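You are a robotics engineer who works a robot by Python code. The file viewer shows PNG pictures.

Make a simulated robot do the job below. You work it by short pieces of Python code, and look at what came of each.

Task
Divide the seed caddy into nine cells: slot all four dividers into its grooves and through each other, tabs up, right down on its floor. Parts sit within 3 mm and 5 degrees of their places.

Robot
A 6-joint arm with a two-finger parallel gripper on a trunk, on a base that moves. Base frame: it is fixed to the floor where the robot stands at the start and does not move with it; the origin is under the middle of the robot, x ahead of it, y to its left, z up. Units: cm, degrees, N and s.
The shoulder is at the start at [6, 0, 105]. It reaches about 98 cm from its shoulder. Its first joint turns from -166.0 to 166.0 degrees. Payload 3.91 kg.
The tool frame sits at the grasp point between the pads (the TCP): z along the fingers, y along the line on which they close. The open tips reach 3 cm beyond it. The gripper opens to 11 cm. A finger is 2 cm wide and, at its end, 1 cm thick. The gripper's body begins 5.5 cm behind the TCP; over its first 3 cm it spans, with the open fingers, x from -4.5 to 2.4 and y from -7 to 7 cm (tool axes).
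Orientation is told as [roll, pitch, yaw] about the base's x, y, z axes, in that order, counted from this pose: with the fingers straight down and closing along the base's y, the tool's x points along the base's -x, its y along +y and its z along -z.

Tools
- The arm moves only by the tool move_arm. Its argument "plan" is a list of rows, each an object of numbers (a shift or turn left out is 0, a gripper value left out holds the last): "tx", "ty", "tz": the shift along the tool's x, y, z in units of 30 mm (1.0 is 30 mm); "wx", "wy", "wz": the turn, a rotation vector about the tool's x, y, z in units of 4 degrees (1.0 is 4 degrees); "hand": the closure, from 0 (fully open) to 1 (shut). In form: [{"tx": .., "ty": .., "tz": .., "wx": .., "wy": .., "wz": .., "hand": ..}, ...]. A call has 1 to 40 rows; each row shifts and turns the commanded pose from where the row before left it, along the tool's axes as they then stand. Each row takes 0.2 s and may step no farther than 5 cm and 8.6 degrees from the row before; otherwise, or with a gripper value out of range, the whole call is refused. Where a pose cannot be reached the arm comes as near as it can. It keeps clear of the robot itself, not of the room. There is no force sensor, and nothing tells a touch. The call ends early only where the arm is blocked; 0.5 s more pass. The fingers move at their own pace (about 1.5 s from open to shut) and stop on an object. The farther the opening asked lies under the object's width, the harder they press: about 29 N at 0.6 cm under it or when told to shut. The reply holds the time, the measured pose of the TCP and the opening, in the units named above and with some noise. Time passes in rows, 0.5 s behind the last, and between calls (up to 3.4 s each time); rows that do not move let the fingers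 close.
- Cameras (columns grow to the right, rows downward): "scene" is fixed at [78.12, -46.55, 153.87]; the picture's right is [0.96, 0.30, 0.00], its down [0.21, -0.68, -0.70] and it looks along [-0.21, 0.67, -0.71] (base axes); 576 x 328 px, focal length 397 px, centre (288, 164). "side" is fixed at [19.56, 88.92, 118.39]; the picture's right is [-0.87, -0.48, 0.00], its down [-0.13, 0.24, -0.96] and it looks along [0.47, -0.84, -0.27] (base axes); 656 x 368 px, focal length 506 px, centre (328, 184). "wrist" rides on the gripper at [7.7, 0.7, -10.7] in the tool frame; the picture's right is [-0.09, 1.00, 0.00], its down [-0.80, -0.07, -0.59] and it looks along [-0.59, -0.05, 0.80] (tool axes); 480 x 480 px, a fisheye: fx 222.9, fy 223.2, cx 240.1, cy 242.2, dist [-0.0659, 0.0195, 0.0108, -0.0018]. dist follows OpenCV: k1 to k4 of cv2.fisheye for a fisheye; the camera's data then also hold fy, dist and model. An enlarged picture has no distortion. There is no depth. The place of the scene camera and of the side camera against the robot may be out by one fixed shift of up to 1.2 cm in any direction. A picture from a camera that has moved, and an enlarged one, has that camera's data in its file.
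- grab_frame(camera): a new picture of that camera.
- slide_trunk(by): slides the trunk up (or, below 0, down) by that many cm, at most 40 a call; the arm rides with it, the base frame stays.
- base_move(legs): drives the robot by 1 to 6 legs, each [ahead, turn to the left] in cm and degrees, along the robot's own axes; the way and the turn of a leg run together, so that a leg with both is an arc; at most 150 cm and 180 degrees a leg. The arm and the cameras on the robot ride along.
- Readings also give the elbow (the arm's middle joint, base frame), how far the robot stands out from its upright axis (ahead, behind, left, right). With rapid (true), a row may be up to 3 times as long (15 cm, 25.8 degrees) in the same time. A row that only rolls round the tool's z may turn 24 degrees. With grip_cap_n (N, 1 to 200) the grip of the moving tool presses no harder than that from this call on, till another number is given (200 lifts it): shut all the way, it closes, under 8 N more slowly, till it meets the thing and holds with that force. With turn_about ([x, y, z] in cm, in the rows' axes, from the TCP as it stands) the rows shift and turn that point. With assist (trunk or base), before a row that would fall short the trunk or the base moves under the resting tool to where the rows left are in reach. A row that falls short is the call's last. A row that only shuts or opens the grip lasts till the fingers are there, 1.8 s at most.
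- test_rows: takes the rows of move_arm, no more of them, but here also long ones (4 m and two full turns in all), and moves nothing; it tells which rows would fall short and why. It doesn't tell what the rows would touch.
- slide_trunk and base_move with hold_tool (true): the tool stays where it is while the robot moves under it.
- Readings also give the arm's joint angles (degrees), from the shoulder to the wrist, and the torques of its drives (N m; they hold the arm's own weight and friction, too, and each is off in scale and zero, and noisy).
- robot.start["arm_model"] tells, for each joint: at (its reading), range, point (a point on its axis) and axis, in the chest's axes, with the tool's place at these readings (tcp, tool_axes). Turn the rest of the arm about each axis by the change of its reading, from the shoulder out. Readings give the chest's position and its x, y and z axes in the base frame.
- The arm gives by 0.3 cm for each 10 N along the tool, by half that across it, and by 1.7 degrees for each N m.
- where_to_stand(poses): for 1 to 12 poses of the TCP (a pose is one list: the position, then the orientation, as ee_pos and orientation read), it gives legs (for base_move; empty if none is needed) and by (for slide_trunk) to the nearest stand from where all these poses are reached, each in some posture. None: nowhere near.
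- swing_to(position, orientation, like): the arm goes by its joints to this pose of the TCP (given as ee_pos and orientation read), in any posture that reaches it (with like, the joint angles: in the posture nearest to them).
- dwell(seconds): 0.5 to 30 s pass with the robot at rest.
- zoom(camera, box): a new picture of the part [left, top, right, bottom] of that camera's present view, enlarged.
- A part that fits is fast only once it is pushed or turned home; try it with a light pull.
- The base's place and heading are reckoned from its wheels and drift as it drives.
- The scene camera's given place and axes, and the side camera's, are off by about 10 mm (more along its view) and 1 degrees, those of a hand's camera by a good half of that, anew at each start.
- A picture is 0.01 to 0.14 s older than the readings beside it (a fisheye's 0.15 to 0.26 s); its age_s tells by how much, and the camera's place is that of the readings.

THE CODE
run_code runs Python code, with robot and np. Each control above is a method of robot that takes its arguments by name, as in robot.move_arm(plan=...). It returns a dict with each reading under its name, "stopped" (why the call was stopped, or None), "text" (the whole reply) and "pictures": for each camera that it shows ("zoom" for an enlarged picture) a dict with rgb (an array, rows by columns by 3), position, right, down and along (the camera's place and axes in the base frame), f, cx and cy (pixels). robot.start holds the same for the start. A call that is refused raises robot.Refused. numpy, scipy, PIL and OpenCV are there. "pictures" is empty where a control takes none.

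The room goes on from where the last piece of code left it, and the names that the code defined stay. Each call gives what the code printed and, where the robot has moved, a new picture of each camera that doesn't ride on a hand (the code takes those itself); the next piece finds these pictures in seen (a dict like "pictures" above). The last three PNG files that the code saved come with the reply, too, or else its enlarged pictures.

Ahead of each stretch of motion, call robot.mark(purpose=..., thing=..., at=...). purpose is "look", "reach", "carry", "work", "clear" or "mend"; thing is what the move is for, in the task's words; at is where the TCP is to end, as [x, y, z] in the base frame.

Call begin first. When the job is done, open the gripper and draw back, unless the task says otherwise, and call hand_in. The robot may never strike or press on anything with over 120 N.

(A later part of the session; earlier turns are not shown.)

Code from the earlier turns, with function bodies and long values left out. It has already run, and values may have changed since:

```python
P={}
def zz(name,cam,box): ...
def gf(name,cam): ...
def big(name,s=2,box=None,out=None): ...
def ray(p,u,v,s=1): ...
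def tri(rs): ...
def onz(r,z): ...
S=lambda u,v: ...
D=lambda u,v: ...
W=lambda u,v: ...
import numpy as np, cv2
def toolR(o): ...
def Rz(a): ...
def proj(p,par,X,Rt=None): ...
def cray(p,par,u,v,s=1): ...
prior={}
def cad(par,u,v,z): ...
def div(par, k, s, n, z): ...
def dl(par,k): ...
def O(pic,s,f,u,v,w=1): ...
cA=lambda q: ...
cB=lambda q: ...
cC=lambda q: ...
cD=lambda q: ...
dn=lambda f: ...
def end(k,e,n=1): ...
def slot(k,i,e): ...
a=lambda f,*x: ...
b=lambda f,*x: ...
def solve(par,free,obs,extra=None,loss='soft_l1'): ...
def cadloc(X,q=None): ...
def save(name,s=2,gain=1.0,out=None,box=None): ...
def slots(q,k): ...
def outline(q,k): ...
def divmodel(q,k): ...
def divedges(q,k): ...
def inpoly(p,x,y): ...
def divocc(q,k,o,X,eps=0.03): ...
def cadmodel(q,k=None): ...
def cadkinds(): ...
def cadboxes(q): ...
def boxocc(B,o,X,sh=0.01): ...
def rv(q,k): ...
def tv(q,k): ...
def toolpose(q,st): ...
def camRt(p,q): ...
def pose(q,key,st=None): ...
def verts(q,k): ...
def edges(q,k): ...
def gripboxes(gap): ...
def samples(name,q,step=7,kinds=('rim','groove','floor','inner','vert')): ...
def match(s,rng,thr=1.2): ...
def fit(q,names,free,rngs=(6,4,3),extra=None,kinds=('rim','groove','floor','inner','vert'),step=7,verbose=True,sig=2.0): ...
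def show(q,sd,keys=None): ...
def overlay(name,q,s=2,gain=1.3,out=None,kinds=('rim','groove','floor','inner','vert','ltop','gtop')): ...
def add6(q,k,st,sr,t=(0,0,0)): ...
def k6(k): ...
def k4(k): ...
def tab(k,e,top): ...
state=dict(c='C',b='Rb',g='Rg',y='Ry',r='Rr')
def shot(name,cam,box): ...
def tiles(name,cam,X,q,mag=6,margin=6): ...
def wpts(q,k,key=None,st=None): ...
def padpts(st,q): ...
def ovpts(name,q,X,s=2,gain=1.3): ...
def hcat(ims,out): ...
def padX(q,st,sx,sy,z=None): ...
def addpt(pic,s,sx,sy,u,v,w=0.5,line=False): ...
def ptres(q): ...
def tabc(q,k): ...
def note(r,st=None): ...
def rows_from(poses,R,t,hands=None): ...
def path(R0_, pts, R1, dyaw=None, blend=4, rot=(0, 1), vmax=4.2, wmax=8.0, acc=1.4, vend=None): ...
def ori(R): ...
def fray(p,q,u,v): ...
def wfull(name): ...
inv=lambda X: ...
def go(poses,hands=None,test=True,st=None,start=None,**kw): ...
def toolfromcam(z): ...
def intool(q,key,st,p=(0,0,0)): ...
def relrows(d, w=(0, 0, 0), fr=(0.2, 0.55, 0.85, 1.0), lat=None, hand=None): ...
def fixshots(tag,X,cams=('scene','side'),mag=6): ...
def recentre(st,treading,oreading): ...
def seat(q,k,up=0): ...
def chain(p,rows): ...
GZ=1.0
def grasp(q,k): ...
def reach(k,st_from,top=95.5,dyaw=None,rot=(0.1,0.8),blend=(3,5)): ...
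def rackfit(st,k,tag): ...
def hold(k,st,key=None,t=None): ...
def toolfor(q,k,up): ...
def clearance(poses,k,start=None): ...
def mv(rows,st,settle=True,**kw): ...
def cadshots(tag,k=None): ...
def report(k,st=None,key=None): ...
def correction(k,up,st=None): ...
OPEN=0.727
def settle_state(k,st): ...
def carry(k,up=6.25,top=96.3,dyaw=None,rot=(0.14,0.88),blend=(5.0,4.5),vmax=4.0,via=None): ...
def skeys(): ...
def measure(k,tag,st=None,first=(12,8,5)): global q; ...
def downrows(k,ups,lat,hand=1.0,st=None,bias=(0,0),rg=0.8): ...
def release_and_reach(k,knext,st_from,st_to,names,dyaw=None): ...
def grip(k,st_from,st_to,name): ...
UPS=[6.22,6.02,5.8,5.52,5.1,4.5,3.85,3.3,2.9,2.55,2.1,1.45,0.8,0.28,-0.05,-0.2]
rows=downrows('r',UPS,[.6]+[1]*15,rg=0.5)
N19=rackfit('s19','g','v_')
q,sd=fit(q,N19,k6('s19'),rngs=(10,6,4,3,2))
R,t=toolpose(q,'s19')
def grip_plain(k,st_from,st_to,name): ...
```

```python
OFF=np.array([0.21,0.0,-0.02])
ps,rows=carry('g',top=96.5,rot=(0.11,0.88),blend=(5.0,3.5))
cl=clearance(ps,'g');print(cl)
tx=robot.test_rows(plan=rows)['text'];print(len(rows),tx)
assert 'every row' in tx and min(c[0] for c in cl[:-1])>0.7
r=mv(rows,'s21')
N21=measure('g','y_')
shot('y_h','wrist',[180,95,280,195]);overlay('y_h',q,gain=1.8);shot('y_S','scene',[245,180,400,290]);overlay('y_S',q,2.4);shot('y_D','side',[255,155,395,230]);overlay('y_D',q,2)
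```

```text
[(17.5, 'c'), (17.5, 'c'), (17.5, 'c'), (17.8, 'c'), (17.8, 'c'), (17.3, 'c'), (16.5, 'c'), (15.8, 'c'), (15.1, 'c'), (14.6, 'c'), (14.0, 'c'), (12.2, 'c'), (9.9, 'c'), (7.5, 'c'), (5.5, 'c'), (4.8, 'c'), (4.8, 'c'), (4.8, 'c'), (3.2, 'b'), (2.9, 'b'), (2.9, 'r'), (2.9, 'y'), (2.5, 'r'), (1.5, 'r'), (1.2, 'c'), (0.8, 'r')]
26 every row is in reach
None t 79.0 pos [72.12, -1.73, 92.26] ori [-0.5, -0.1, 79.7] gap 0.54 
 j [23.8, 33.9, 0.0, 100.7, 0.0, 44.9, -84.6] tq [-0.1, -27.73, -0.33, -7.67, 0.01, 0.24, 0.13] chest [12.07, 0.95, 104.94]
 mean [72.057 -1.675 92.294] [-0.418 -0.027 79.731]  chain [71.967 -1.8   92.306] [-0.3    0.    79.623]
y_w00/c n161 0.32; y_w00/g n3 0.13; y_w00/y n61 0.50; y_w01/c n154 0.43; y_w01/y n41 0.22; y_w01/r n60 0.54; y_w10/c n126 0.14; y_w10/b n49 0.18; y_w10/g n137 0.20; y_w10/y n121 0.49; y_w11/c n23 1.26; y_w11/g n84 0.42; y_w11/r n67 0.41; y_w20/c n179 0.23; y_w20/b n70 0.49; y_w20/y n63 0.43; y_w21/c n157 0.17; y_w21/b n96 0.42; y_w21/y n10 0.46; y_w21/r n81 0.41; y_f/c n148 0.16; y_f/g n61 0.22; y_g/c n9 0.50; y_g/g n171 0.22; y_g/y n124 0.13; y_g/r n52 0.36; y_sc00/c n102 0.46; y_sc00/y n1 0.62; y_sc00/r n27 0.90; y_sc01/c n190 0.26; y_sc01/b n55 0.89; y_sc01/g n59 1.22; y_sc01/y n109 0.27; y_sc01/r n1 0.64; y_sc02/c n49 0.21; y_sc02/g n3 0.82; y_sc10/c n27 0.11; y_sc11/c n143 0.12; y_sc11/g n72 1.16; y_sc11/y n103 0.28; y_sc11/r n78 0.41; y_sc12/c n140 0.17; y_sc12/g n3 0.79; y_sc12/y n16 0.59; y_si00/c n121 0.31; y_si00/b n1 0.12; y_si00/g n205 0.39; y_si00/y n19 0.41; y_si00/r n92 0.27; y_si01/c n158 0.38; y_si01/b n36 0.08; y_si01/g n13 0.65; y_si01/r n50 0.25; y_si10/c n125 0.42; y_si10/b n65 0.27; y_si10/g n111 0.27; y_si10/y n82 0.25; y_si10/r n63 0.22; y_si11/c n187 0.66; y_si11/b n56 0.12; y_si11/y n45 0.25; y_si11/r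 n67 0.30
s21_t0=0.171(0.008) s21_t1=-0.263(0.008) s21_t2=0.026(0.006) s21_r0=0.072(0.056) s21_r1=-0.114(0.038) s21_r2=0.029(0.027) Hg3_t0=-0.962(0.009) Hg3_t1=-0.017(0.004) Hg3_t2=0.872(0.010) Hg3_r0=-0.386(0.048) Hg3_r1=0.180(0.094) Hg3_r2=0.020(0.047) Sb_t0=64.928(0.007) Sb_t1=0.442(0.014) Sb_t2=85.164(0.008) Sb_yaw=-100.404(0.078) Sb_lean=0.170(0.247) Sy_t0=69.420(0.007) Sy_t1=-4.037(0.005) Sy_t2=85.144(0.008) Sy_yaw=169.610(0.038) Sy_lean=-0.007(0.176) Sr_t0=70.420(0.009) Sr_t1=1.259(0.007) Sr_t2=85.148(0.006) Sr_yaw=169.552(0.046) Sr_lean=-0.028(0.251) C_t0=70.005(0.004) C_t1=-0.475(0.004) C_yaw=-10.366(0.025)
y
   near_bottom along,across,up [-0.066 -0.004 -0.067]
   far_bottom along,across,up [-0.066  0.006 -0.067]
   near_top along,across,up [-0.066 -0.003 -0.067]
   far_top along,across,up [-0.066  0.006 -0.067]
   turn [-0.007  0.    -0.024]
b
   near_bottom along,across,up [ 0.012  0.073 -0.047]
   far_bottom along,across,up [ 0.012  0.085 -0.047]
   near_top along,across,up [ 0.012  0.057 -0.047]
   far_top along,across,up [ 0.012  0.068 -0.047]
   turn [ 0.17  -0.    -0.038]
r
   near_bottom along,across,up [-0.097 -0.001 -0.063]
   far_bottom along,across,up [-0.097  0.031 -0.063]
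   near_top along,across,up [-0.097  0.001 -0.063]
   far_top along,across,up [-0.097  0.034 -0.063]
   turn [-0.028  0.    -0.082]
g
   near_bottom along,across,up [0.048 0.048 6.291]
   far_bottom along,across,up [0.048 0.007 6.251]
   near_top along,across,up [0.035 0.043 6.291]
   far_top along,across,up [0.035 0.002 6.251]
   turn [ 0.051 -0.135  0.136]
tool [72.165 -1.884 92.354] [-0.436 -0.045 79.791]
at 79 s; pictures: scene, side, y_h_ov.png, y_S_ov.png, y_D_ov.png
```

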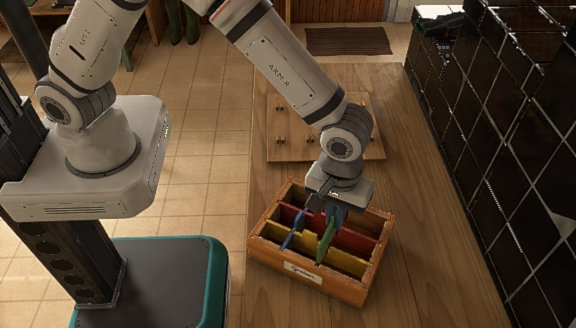

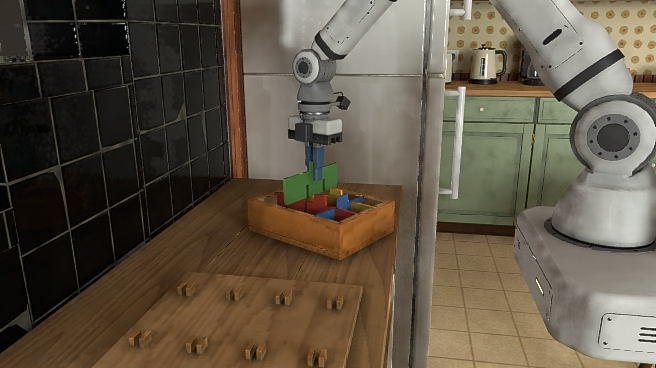

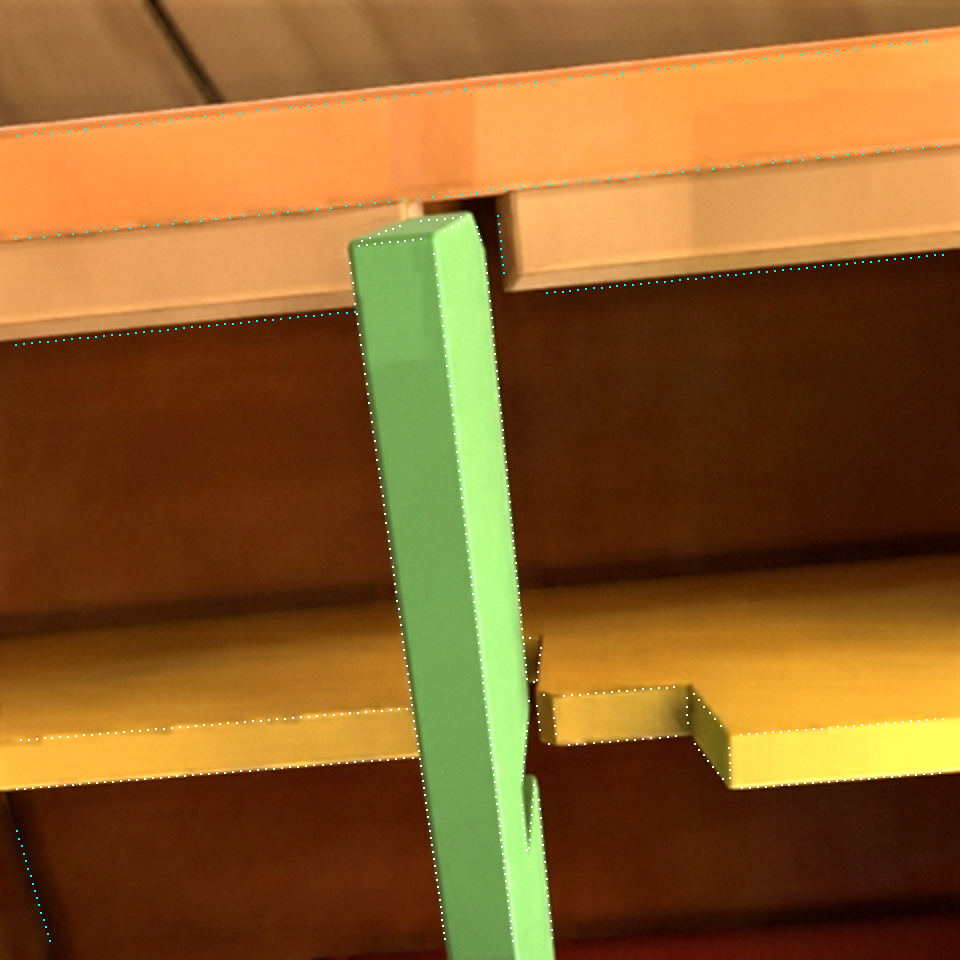

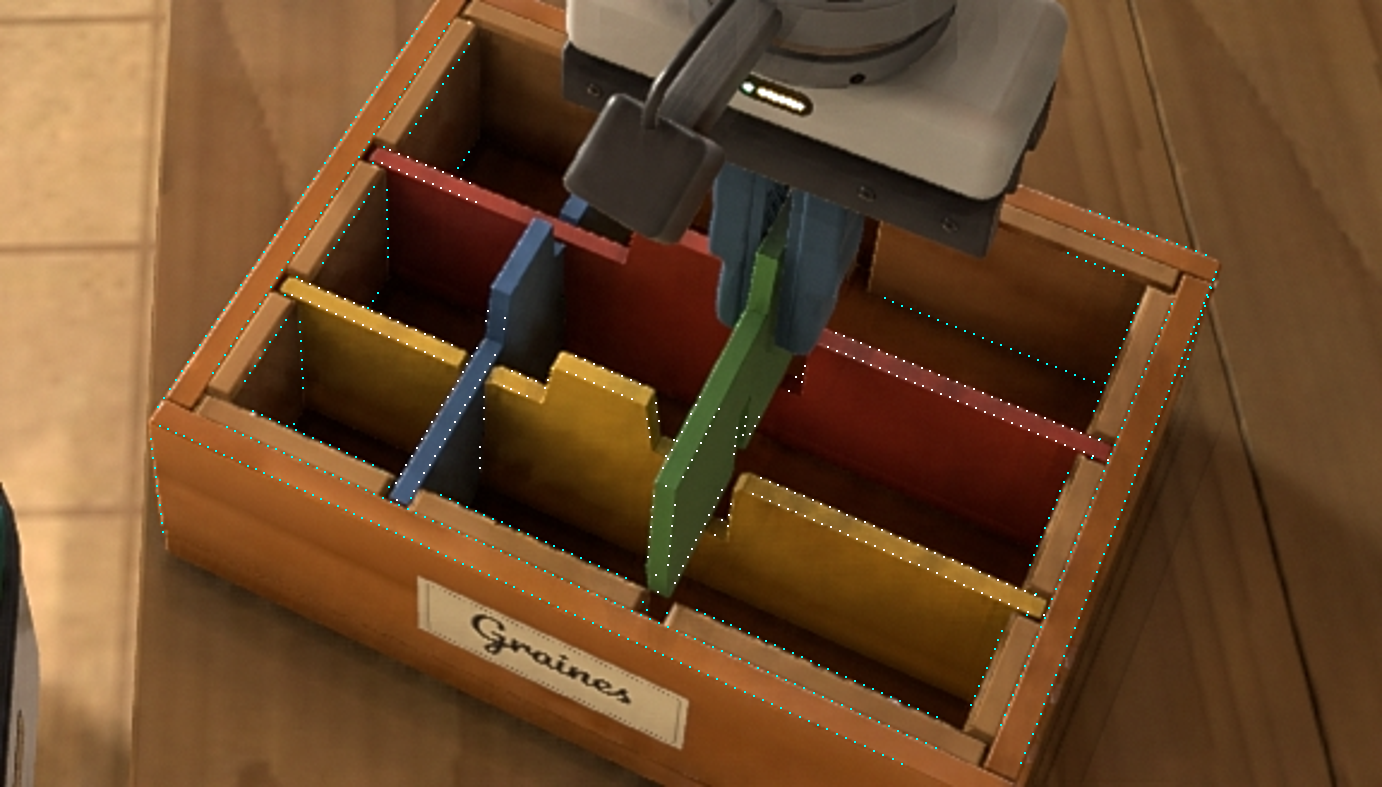

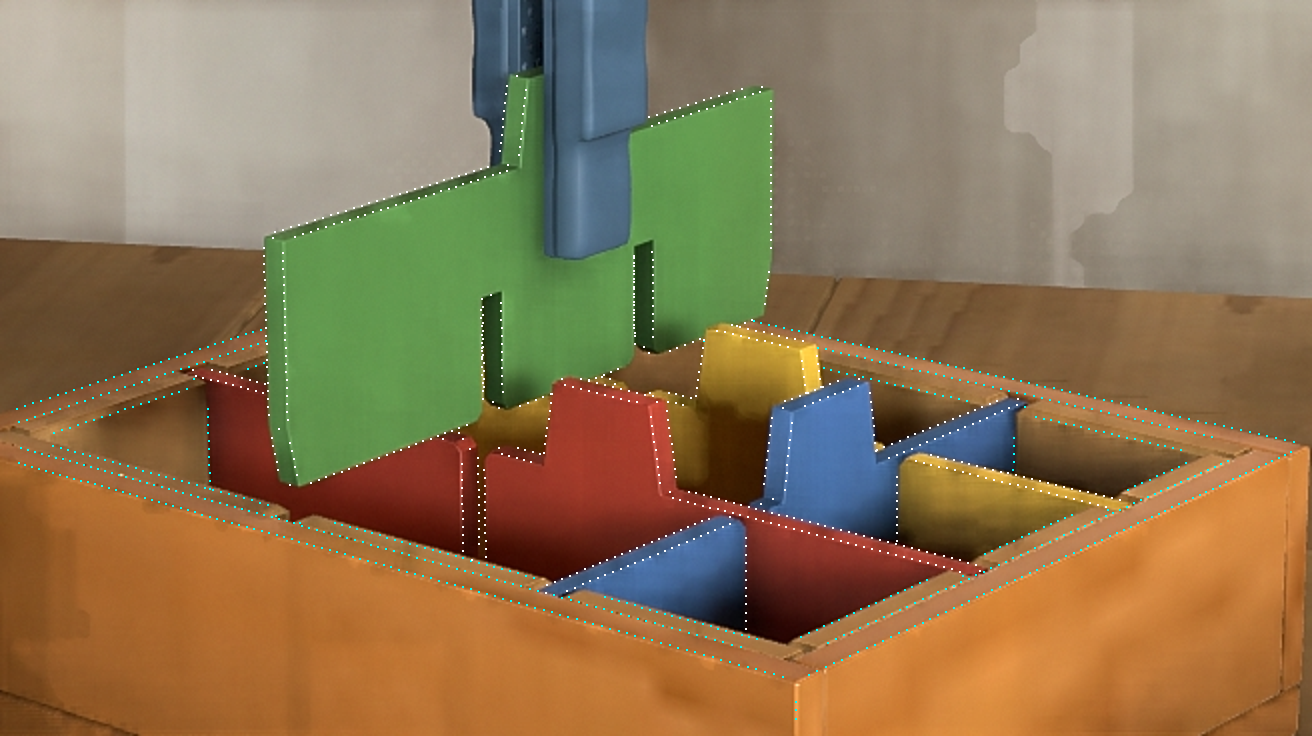

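```python
UPS=[6.17,6.0,5.8,5.52,5.1,4.5,3.85,3.3,2.9,2.55,2.1,1.45,0.8,0.28,-0.05,-0.2]
rows=downrows('g',UPS,[.6]+[1]*15,rg=0.5,bias=(0.01,0.02))
r=mv(rows,'s22')
N22=measure('g','z_')
shot('z_h','wrist',[180,95,280,195]);overlay('z_h',q,gain=1.8);shot('z_S','scene',[245,180,400,290]);overlay('z_S',q,2.4);shot('z_D','side',[255,160,395,235]);overlay('z_D',q,2)
```

```text
None t 82.8 pos [72.21, -1.74, 85.96] ori [-0.5, -0.2, 79.7] gap 0.54 
 j [23.8, 40.1, 0.0, 101.5, 0.3, 38.0, -84.7] tq [-0.55, -27.21, 0.0, -5.95, 0.08, 0.13, 0.1] chest [12.06, 0.95, 104.95]
 mean [72.152 -1.669 85.929] [-0.404 -0.258 79.685]  chain [71.951 -1.779 85.833] [-0.275 -0.068 79.554]
z_w00/c n75 0.34; z_w01/c n192 0.43; z_w01/y n56 0.59; z_w01/r n16 0.12; z_w02/c n62 0.87; z_w02/r n15 0.17; z_w10/c n118 0.18; z_w10/g n65 0.14; z_w11/c n17 0.36; z_w11/g n122 0.28; z_w11/y n132 0.36; z_w12/c n2 0.40; z_w12/r n16 0.40; z_w20/c n128 0.18; z_w20/b n77 0.16; z_w20/y n5 0.79; z_w22/b n46 0.11; z_w22/r n25 0.26; z_w30/c n113 0.40; z_w30/b n30 0.44; z_w31/c n193 0.40; z_w31/b n99 0.37; z_w31/y n62 0.22; z_w31/r n21 0.08; z_w32/c n61 0.45; z_w32/b n32 0.45; z_w32/r n20 0.13; z_f/c n98 0.15; z_f/g n41 0.21; z_g/g n135 0.30; z_g/y n141 0.64; z_sc00/c n101 0.36; z_sc00/y n2 0.56; z_sc00/r n29 0.61; z_sc01/c n189 0.19; z_sc01/b n40 0.97; z_sc01/g n20 0.46; z_sc01/y n47 0.16; z_sc02/c n47 0.17; z_sc02/g n8 0.35; z_sc10/c n23 0.16; z_sc11/c n119 0.08; z_sc11/g n20 0.55; z_sc11/y n69 0.34; z_sc11/r n23 0.44; z_sc12/c n138 0.17; z_sc12/g n8 0.38; z_sc12/y n16 0.62; z_si00/c n271 0.42; z_si00/b n36 0.11; z_si00/g n67 0.21; z_si00/y n32 0.23; z_si00/r n118 0.27; z_si01/c n115 0.48; z_si01/b n36 0.13; z_si01/g n6 0.35; z_si01/r n8 0.54; z_si10/c n252 0.40; z_si10/b n108 0.30; z_si10/g n26 0.40; z_si10/y n81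 0.22; z_si10/r n103 0.22; z_si11/c n158 0.65; z_si11/b n45 0.16; z_si11/y n6 0.37; z_si11/r n46 0.38
s22_t0=0.119(0.007) s22_t1=-0.237(0.005) s22_t2=0.123(0.006) s22_r0=-0.071(0.058) s22_r1=-0.018(0.039) s22_r2=0.008(0.027) Hg3_t0=-0.938(0.009) Hg3_t1=-0.010(0.006) Hg3_t2=0.859(0.014) Hg3_r0=-0.266(0.133) Hg3_r1=0.264(0.128) Hg3_r2=-0.038(0.068) Sb_t0=64.892(0.007) Sb_t1=0.444(0.010) Sb_t2=85.171(0.007) Sb_yaw=-100.218(0.077) Sb_lean=0.222(0.213) Sy_t0=69.372(0.008) Sy_t1=-4.031(0.006) Sy_t2=85.146(0.009) Sy_yaw=169.643(0.037) Sy_lean=-0.050(0.260) Sr_t0=70.346(0.014) Sr_t1=1.282(0.009) Sr_t2=85.149(0.006) Sr_yaw=169.692(0.051) Sr_lean=-0.108(0.503) C_t0=70.002(0.004) C_t1=-0.471(0.004) C_yaw=-10.362(0.025)
y
   near_bottom along,across,up [-0.021  0.004 -0.066]
   far_bottom along,across,up [-0.021  0.001 -0.066]
   near_top along,across,up [-0.021  0.008 -0.066]
   far_top along,across,up [-0.021  0.006 -0.066]
   turn [-0.05  -0.     0.006]
b
   near_bottom along,across,up [ 0.019  0.073 -0.04 ]
   far_bottom along,across,up [ 0.019  0.031 -0.04 ]
   near_top along,across,up [ 0.019  0.052 -0.04 ]
   far_top along,across,up [ 0.019  0.009 -0.04 ]
   turn [0.222 0.    0.144]
r
   near_bottom along,across,up [-0.024  0.012 -0.063]
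   far_bottom along,across,up [-0.024 -0.009 -0.063]
   near_top along,across,up [-0.024  0.023 -0.063]
   far_top along,across,up [-0.024  0.001 -0.063]
   turn [-0.108 -0.     0.054]
g
   near_bottom along,across,up [ 0.003  0.075 -0.043]
   far_bottom along,across,up [ 0.003  0.052 -0.047]
   near_top along,across,up [ 0.001  0.068 -0.043]
   far_top along,across,up [ 0.001  0.045 -0.047]
   turn [ 0.074 -0.014  0.078]
tool [72.212 -1.834 86.021] [-0.339 -0.25  79.678]
at 83 s; pictures: scene, side, z_h_ov.png, z_S_ov.png, z_D_ov.png
```

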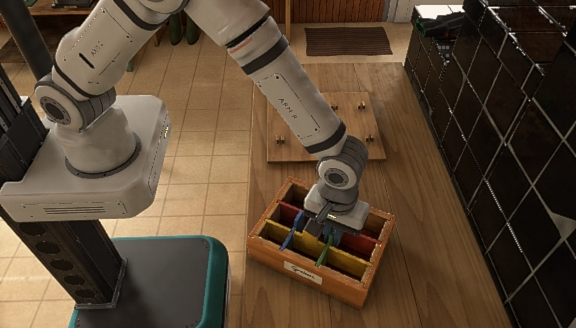

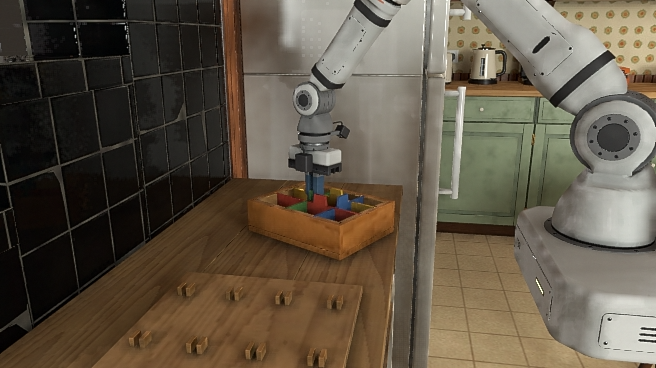

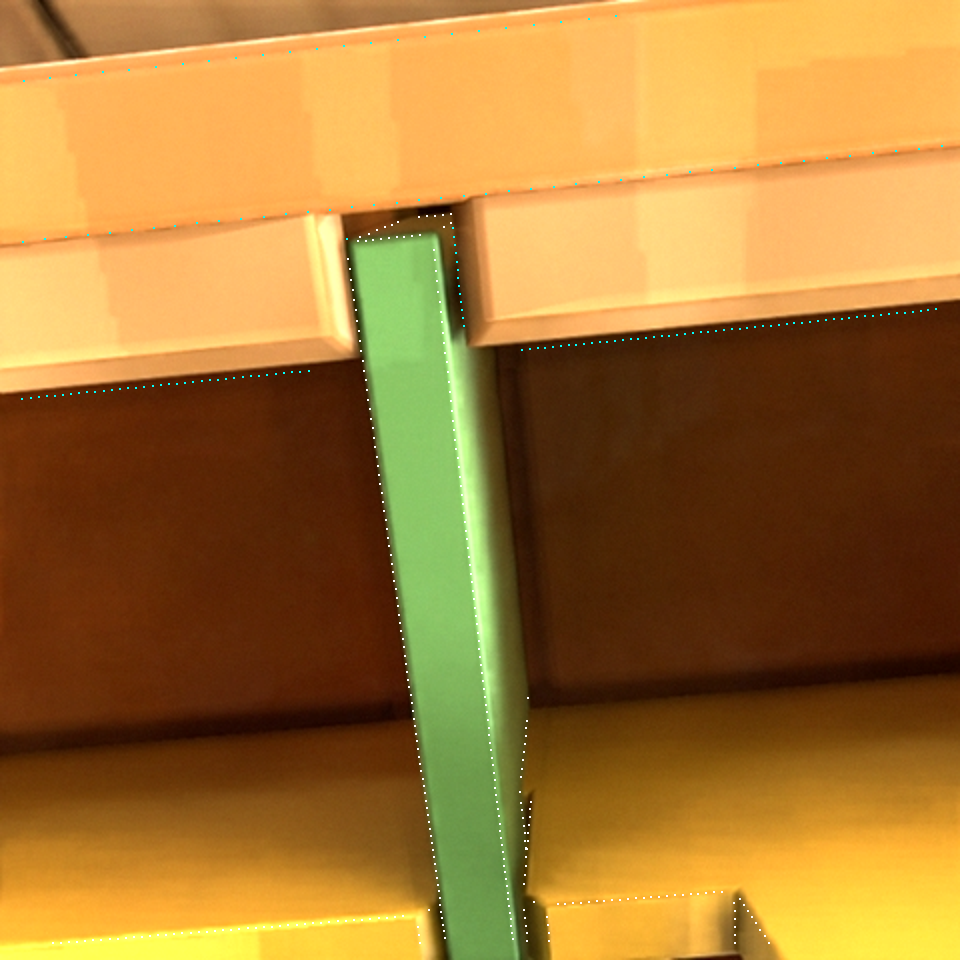

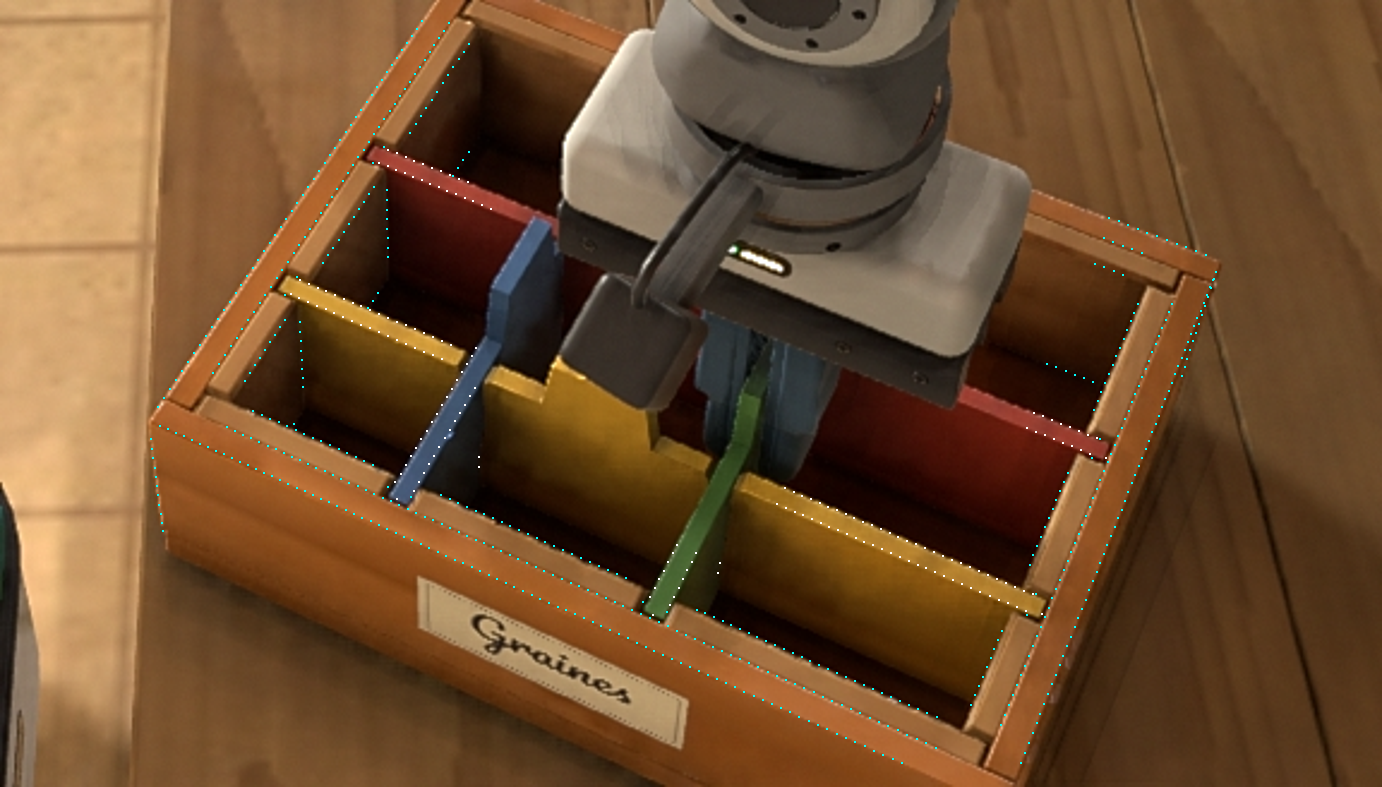

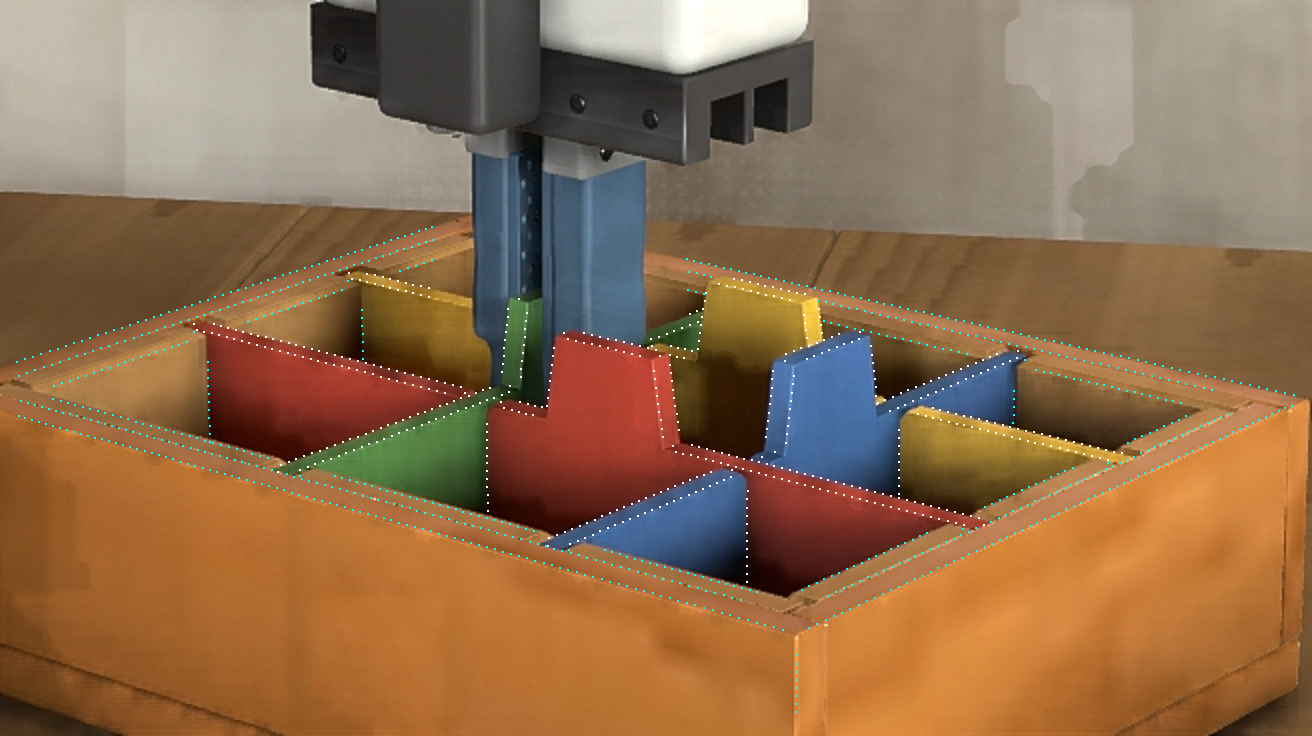

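```python
settle_state('g','s22')
Rv,t0=toolpose(q,'s22');tE=t0+[-9,5,22]
ps=path(Rv,[t0,t0+[0,0,13],tE],Rv,blend=5,acc=1.0)
hands=[OPEN if t[2]-t0[2]<9 else 0.0 for R,t in ps]
rows=[dict(hand=OPEN)]+rows_from(ps,Rv,t0,hands)
print(clearance(ps,None),hands)
assert 'every row' in robot.test_rows(plan=rows)['text']
robot.mark(purpose='clear',thing='green divider',at=[float(x) for x in tE])
r=mv(rows,'s23')
Nw=tiles('Fw','wrist',wpts(q,'c'),q,mag=4.5);Nf=fixshots('F',wpts(q,'c'))
q,sd=fit(q,Nw,k6('s23'),rngs=(12,8,5,3),verbose=False)
q,sd=fit(q,Nw+Nf,k6('s23')+skeys()+['S'+j+'_tilt' for j in 'bgyr']+['C_t0','C_t1','C_yaw'],rngs=(4,3,2),verbose=False);show(q,sd,['C_t0','C_t1','C_yaw'])
for j in 'ybrg': print(j);report(j)
shot('F_S','scene',[240,170,405,315]);save('F_S',2.4,1.4);shot('F_D','side',[240,172,404,264]);save('F_D',2,1.2);wfull('F_W');save('F_W',2,1.2)
```

```text
[(1.2, 'g'), (1.2, 'g'), (1.2, 'g'), (3.3, 'g'), (7.0, 'g'), (10.4, 'g'), (13.1, 'b'), (15.1, 'b'), (16.6, 'b'), (17.5, 'b'), (17.9, 'b')] [0.727, 0.727, 0.727, 0.727, 0.0, 0.0, 0.0, 0.0, 0.0, 0.0, 0.0]
None t 86.5 pos [63.33, 3.42, 107.81] ori [-0.2, 0.2, 79.6] gap 11.01 
 j [18.2, 11.4, 0.0, 108.5, -0.3, 60.0, -78.7] tq [-0.23, -18.09, -0.03, -8.39, 0.01, 0.16, 0.16] chest [12.07, 0.95, 104.94]
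 mean [ 63.279   3.509 107.906] [-0.197  0.208 79.624]  chain [ 62.999   3.305 107.833] [-0.275 -0.068 79.554]
C_t0=70.002(0.004) C_t1=-0.476(0.004) C_yaw=-10.356(0.025)
y
   near_bottom along,across,up [-0.035  0.018 -0.071]
   far_bottom along,across,up [-0.035  0.016 -0.067]
   near_top along,across,up [-0.034  0.008 -0.071]
   far_top along,across,up [-0.034  0.006 -0.067]
   turn [0.105 0.01  0.005]
b
   near_bottom along,across,up [ 0.01   0.08  -0.066]
   far_bottom along,across,up [ 0.01   0.04  -0.055]
   near_top along,across,up [ 0.014  0.079 -0.066]
   far_top along,across,up [ 0.014  0.04  -0.055]
   turn [0.006 0.039 0.134]
r
   near_bottom along,across,up [-0.038  0.015 -0.073]
   far_bottom along,across,up [-0.038  0.    -0.054]
   near_top along,across,up [-0.033  0.022 -0.073]
   far_top along,across,up [-0.033  0.007 -0.054]
   turn [-0.069  0.049  0.036]
g
   near_bottom along,across,up [-0.029  0.085 -0.068]
   far_bottom along,across,up [-0.029  0.09  -0.043]
   near_top along,across,up [-0.021  0.061 -0.068]
   far_top along,across,up [-0.021  0.066 -0.043]
   turn [ 0.247  0.082 -0.018]
at 87 s; pictures: scene, side, F_S_big.png, F_D_big.png, F_W_big.png
```

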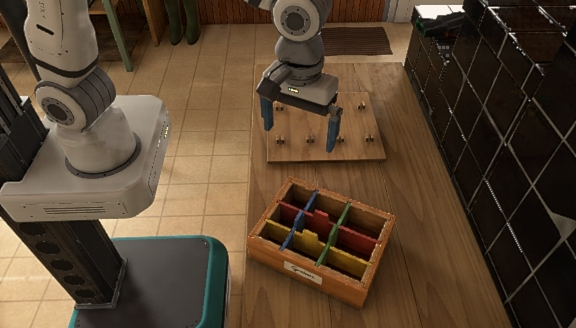

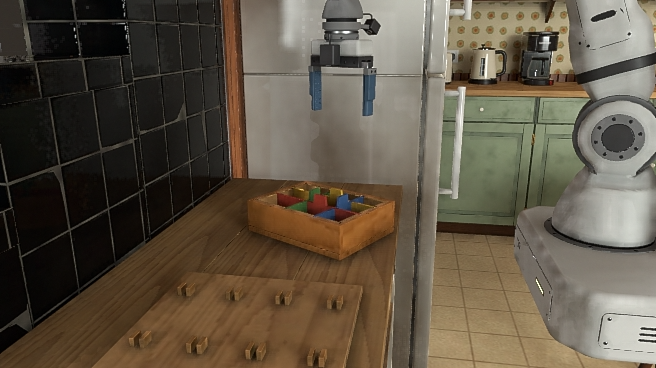

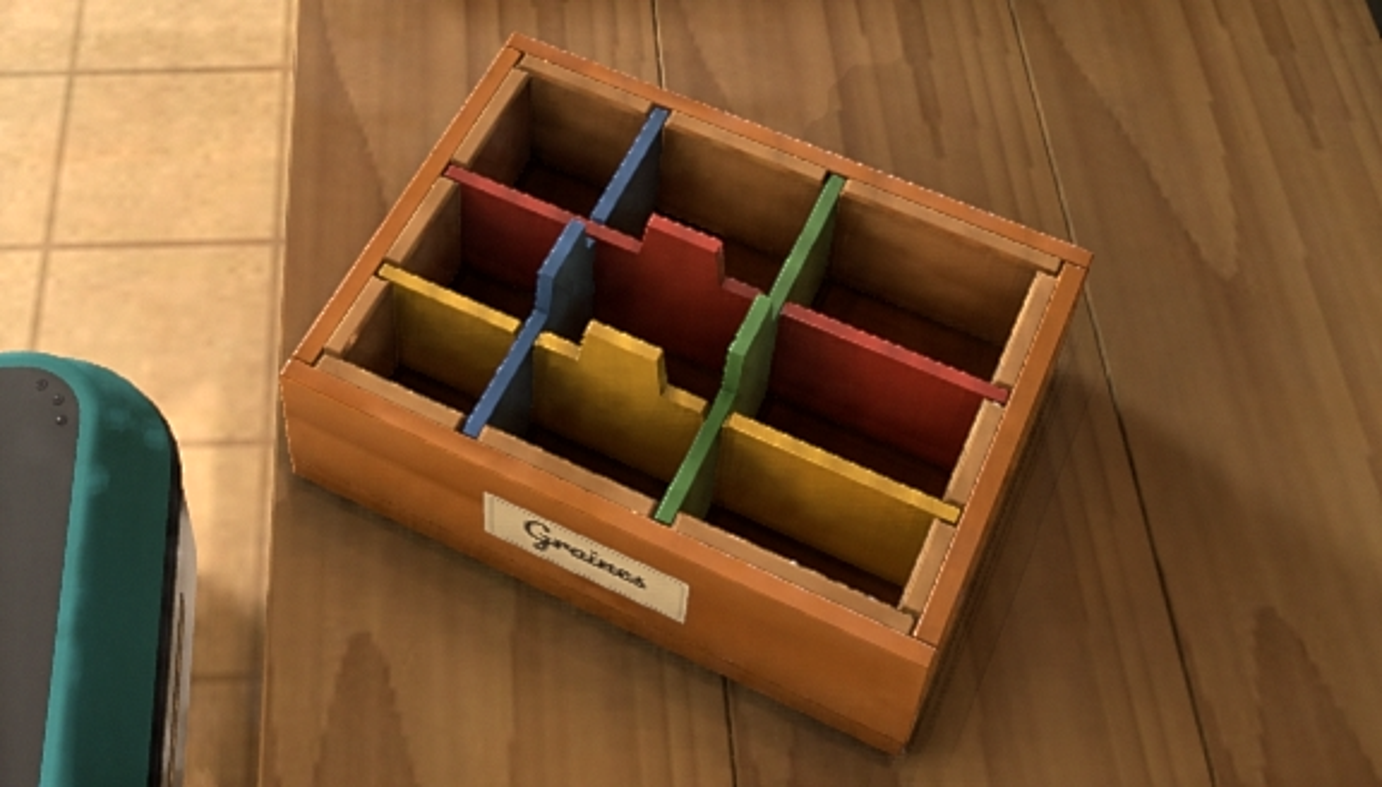

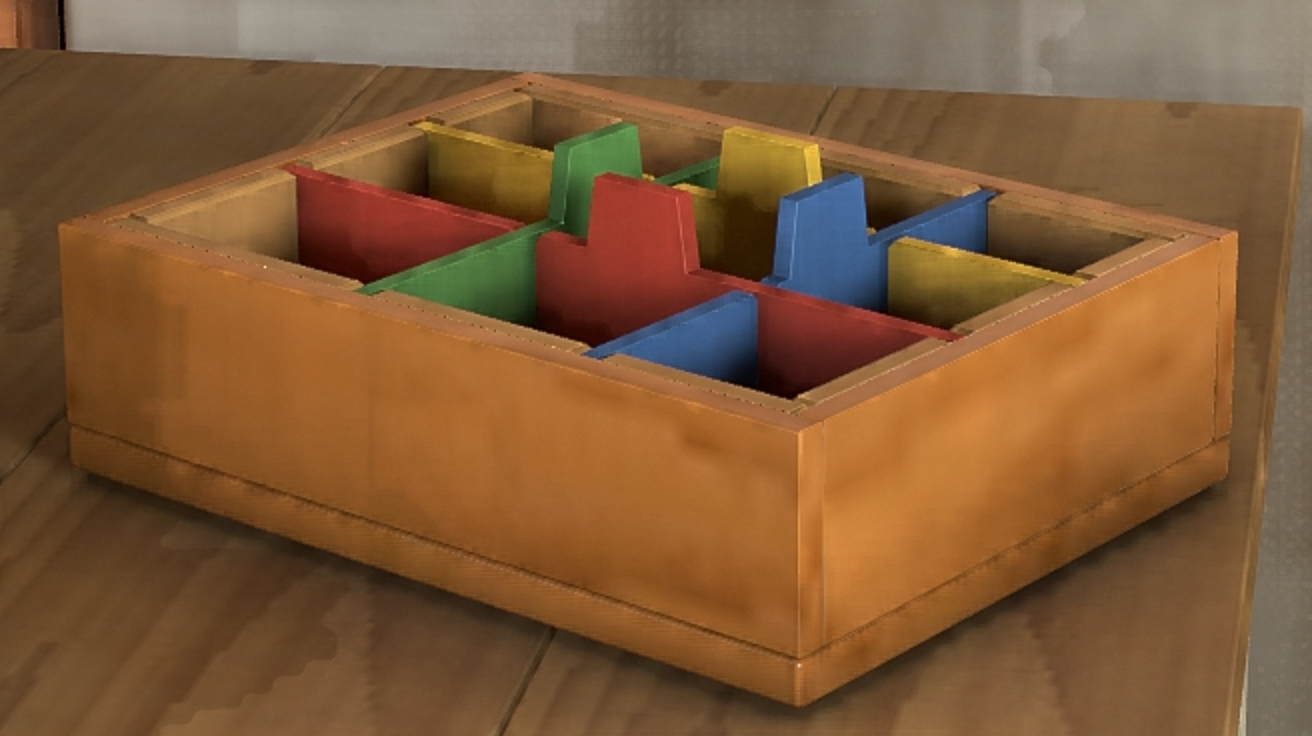

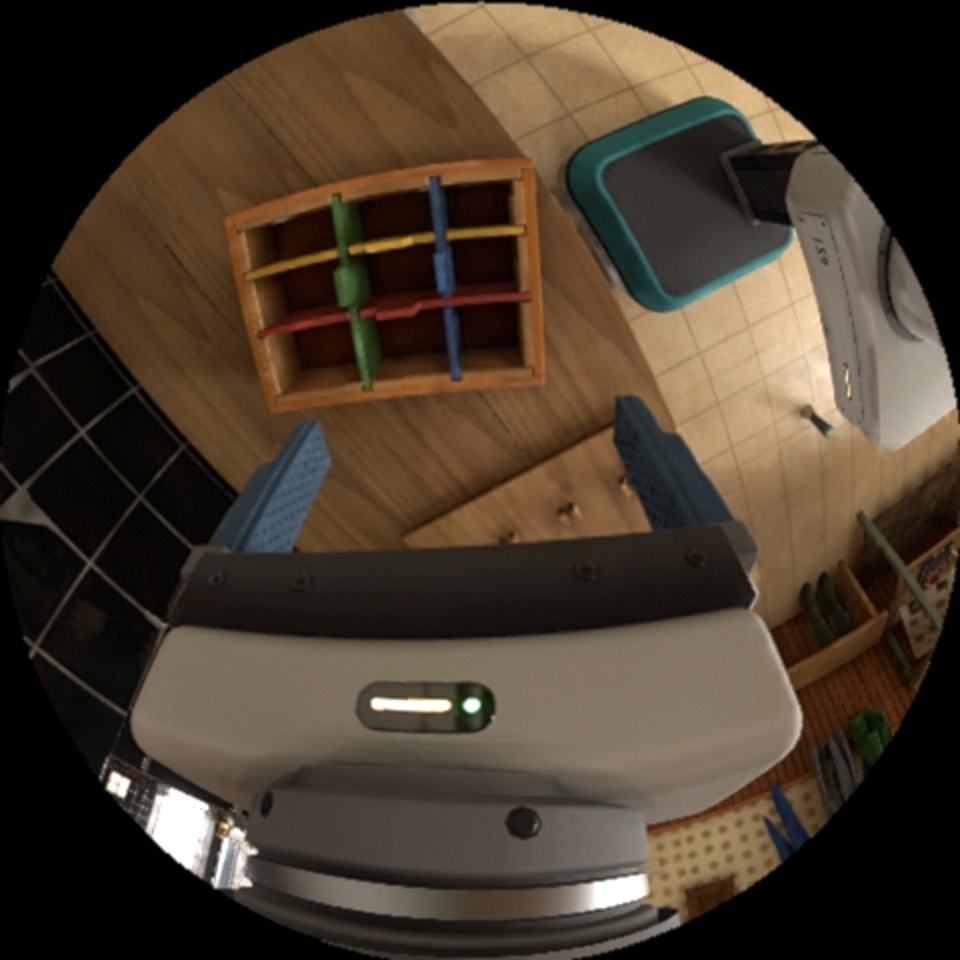

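Request:
hand_in()

```text
Handed in.
```

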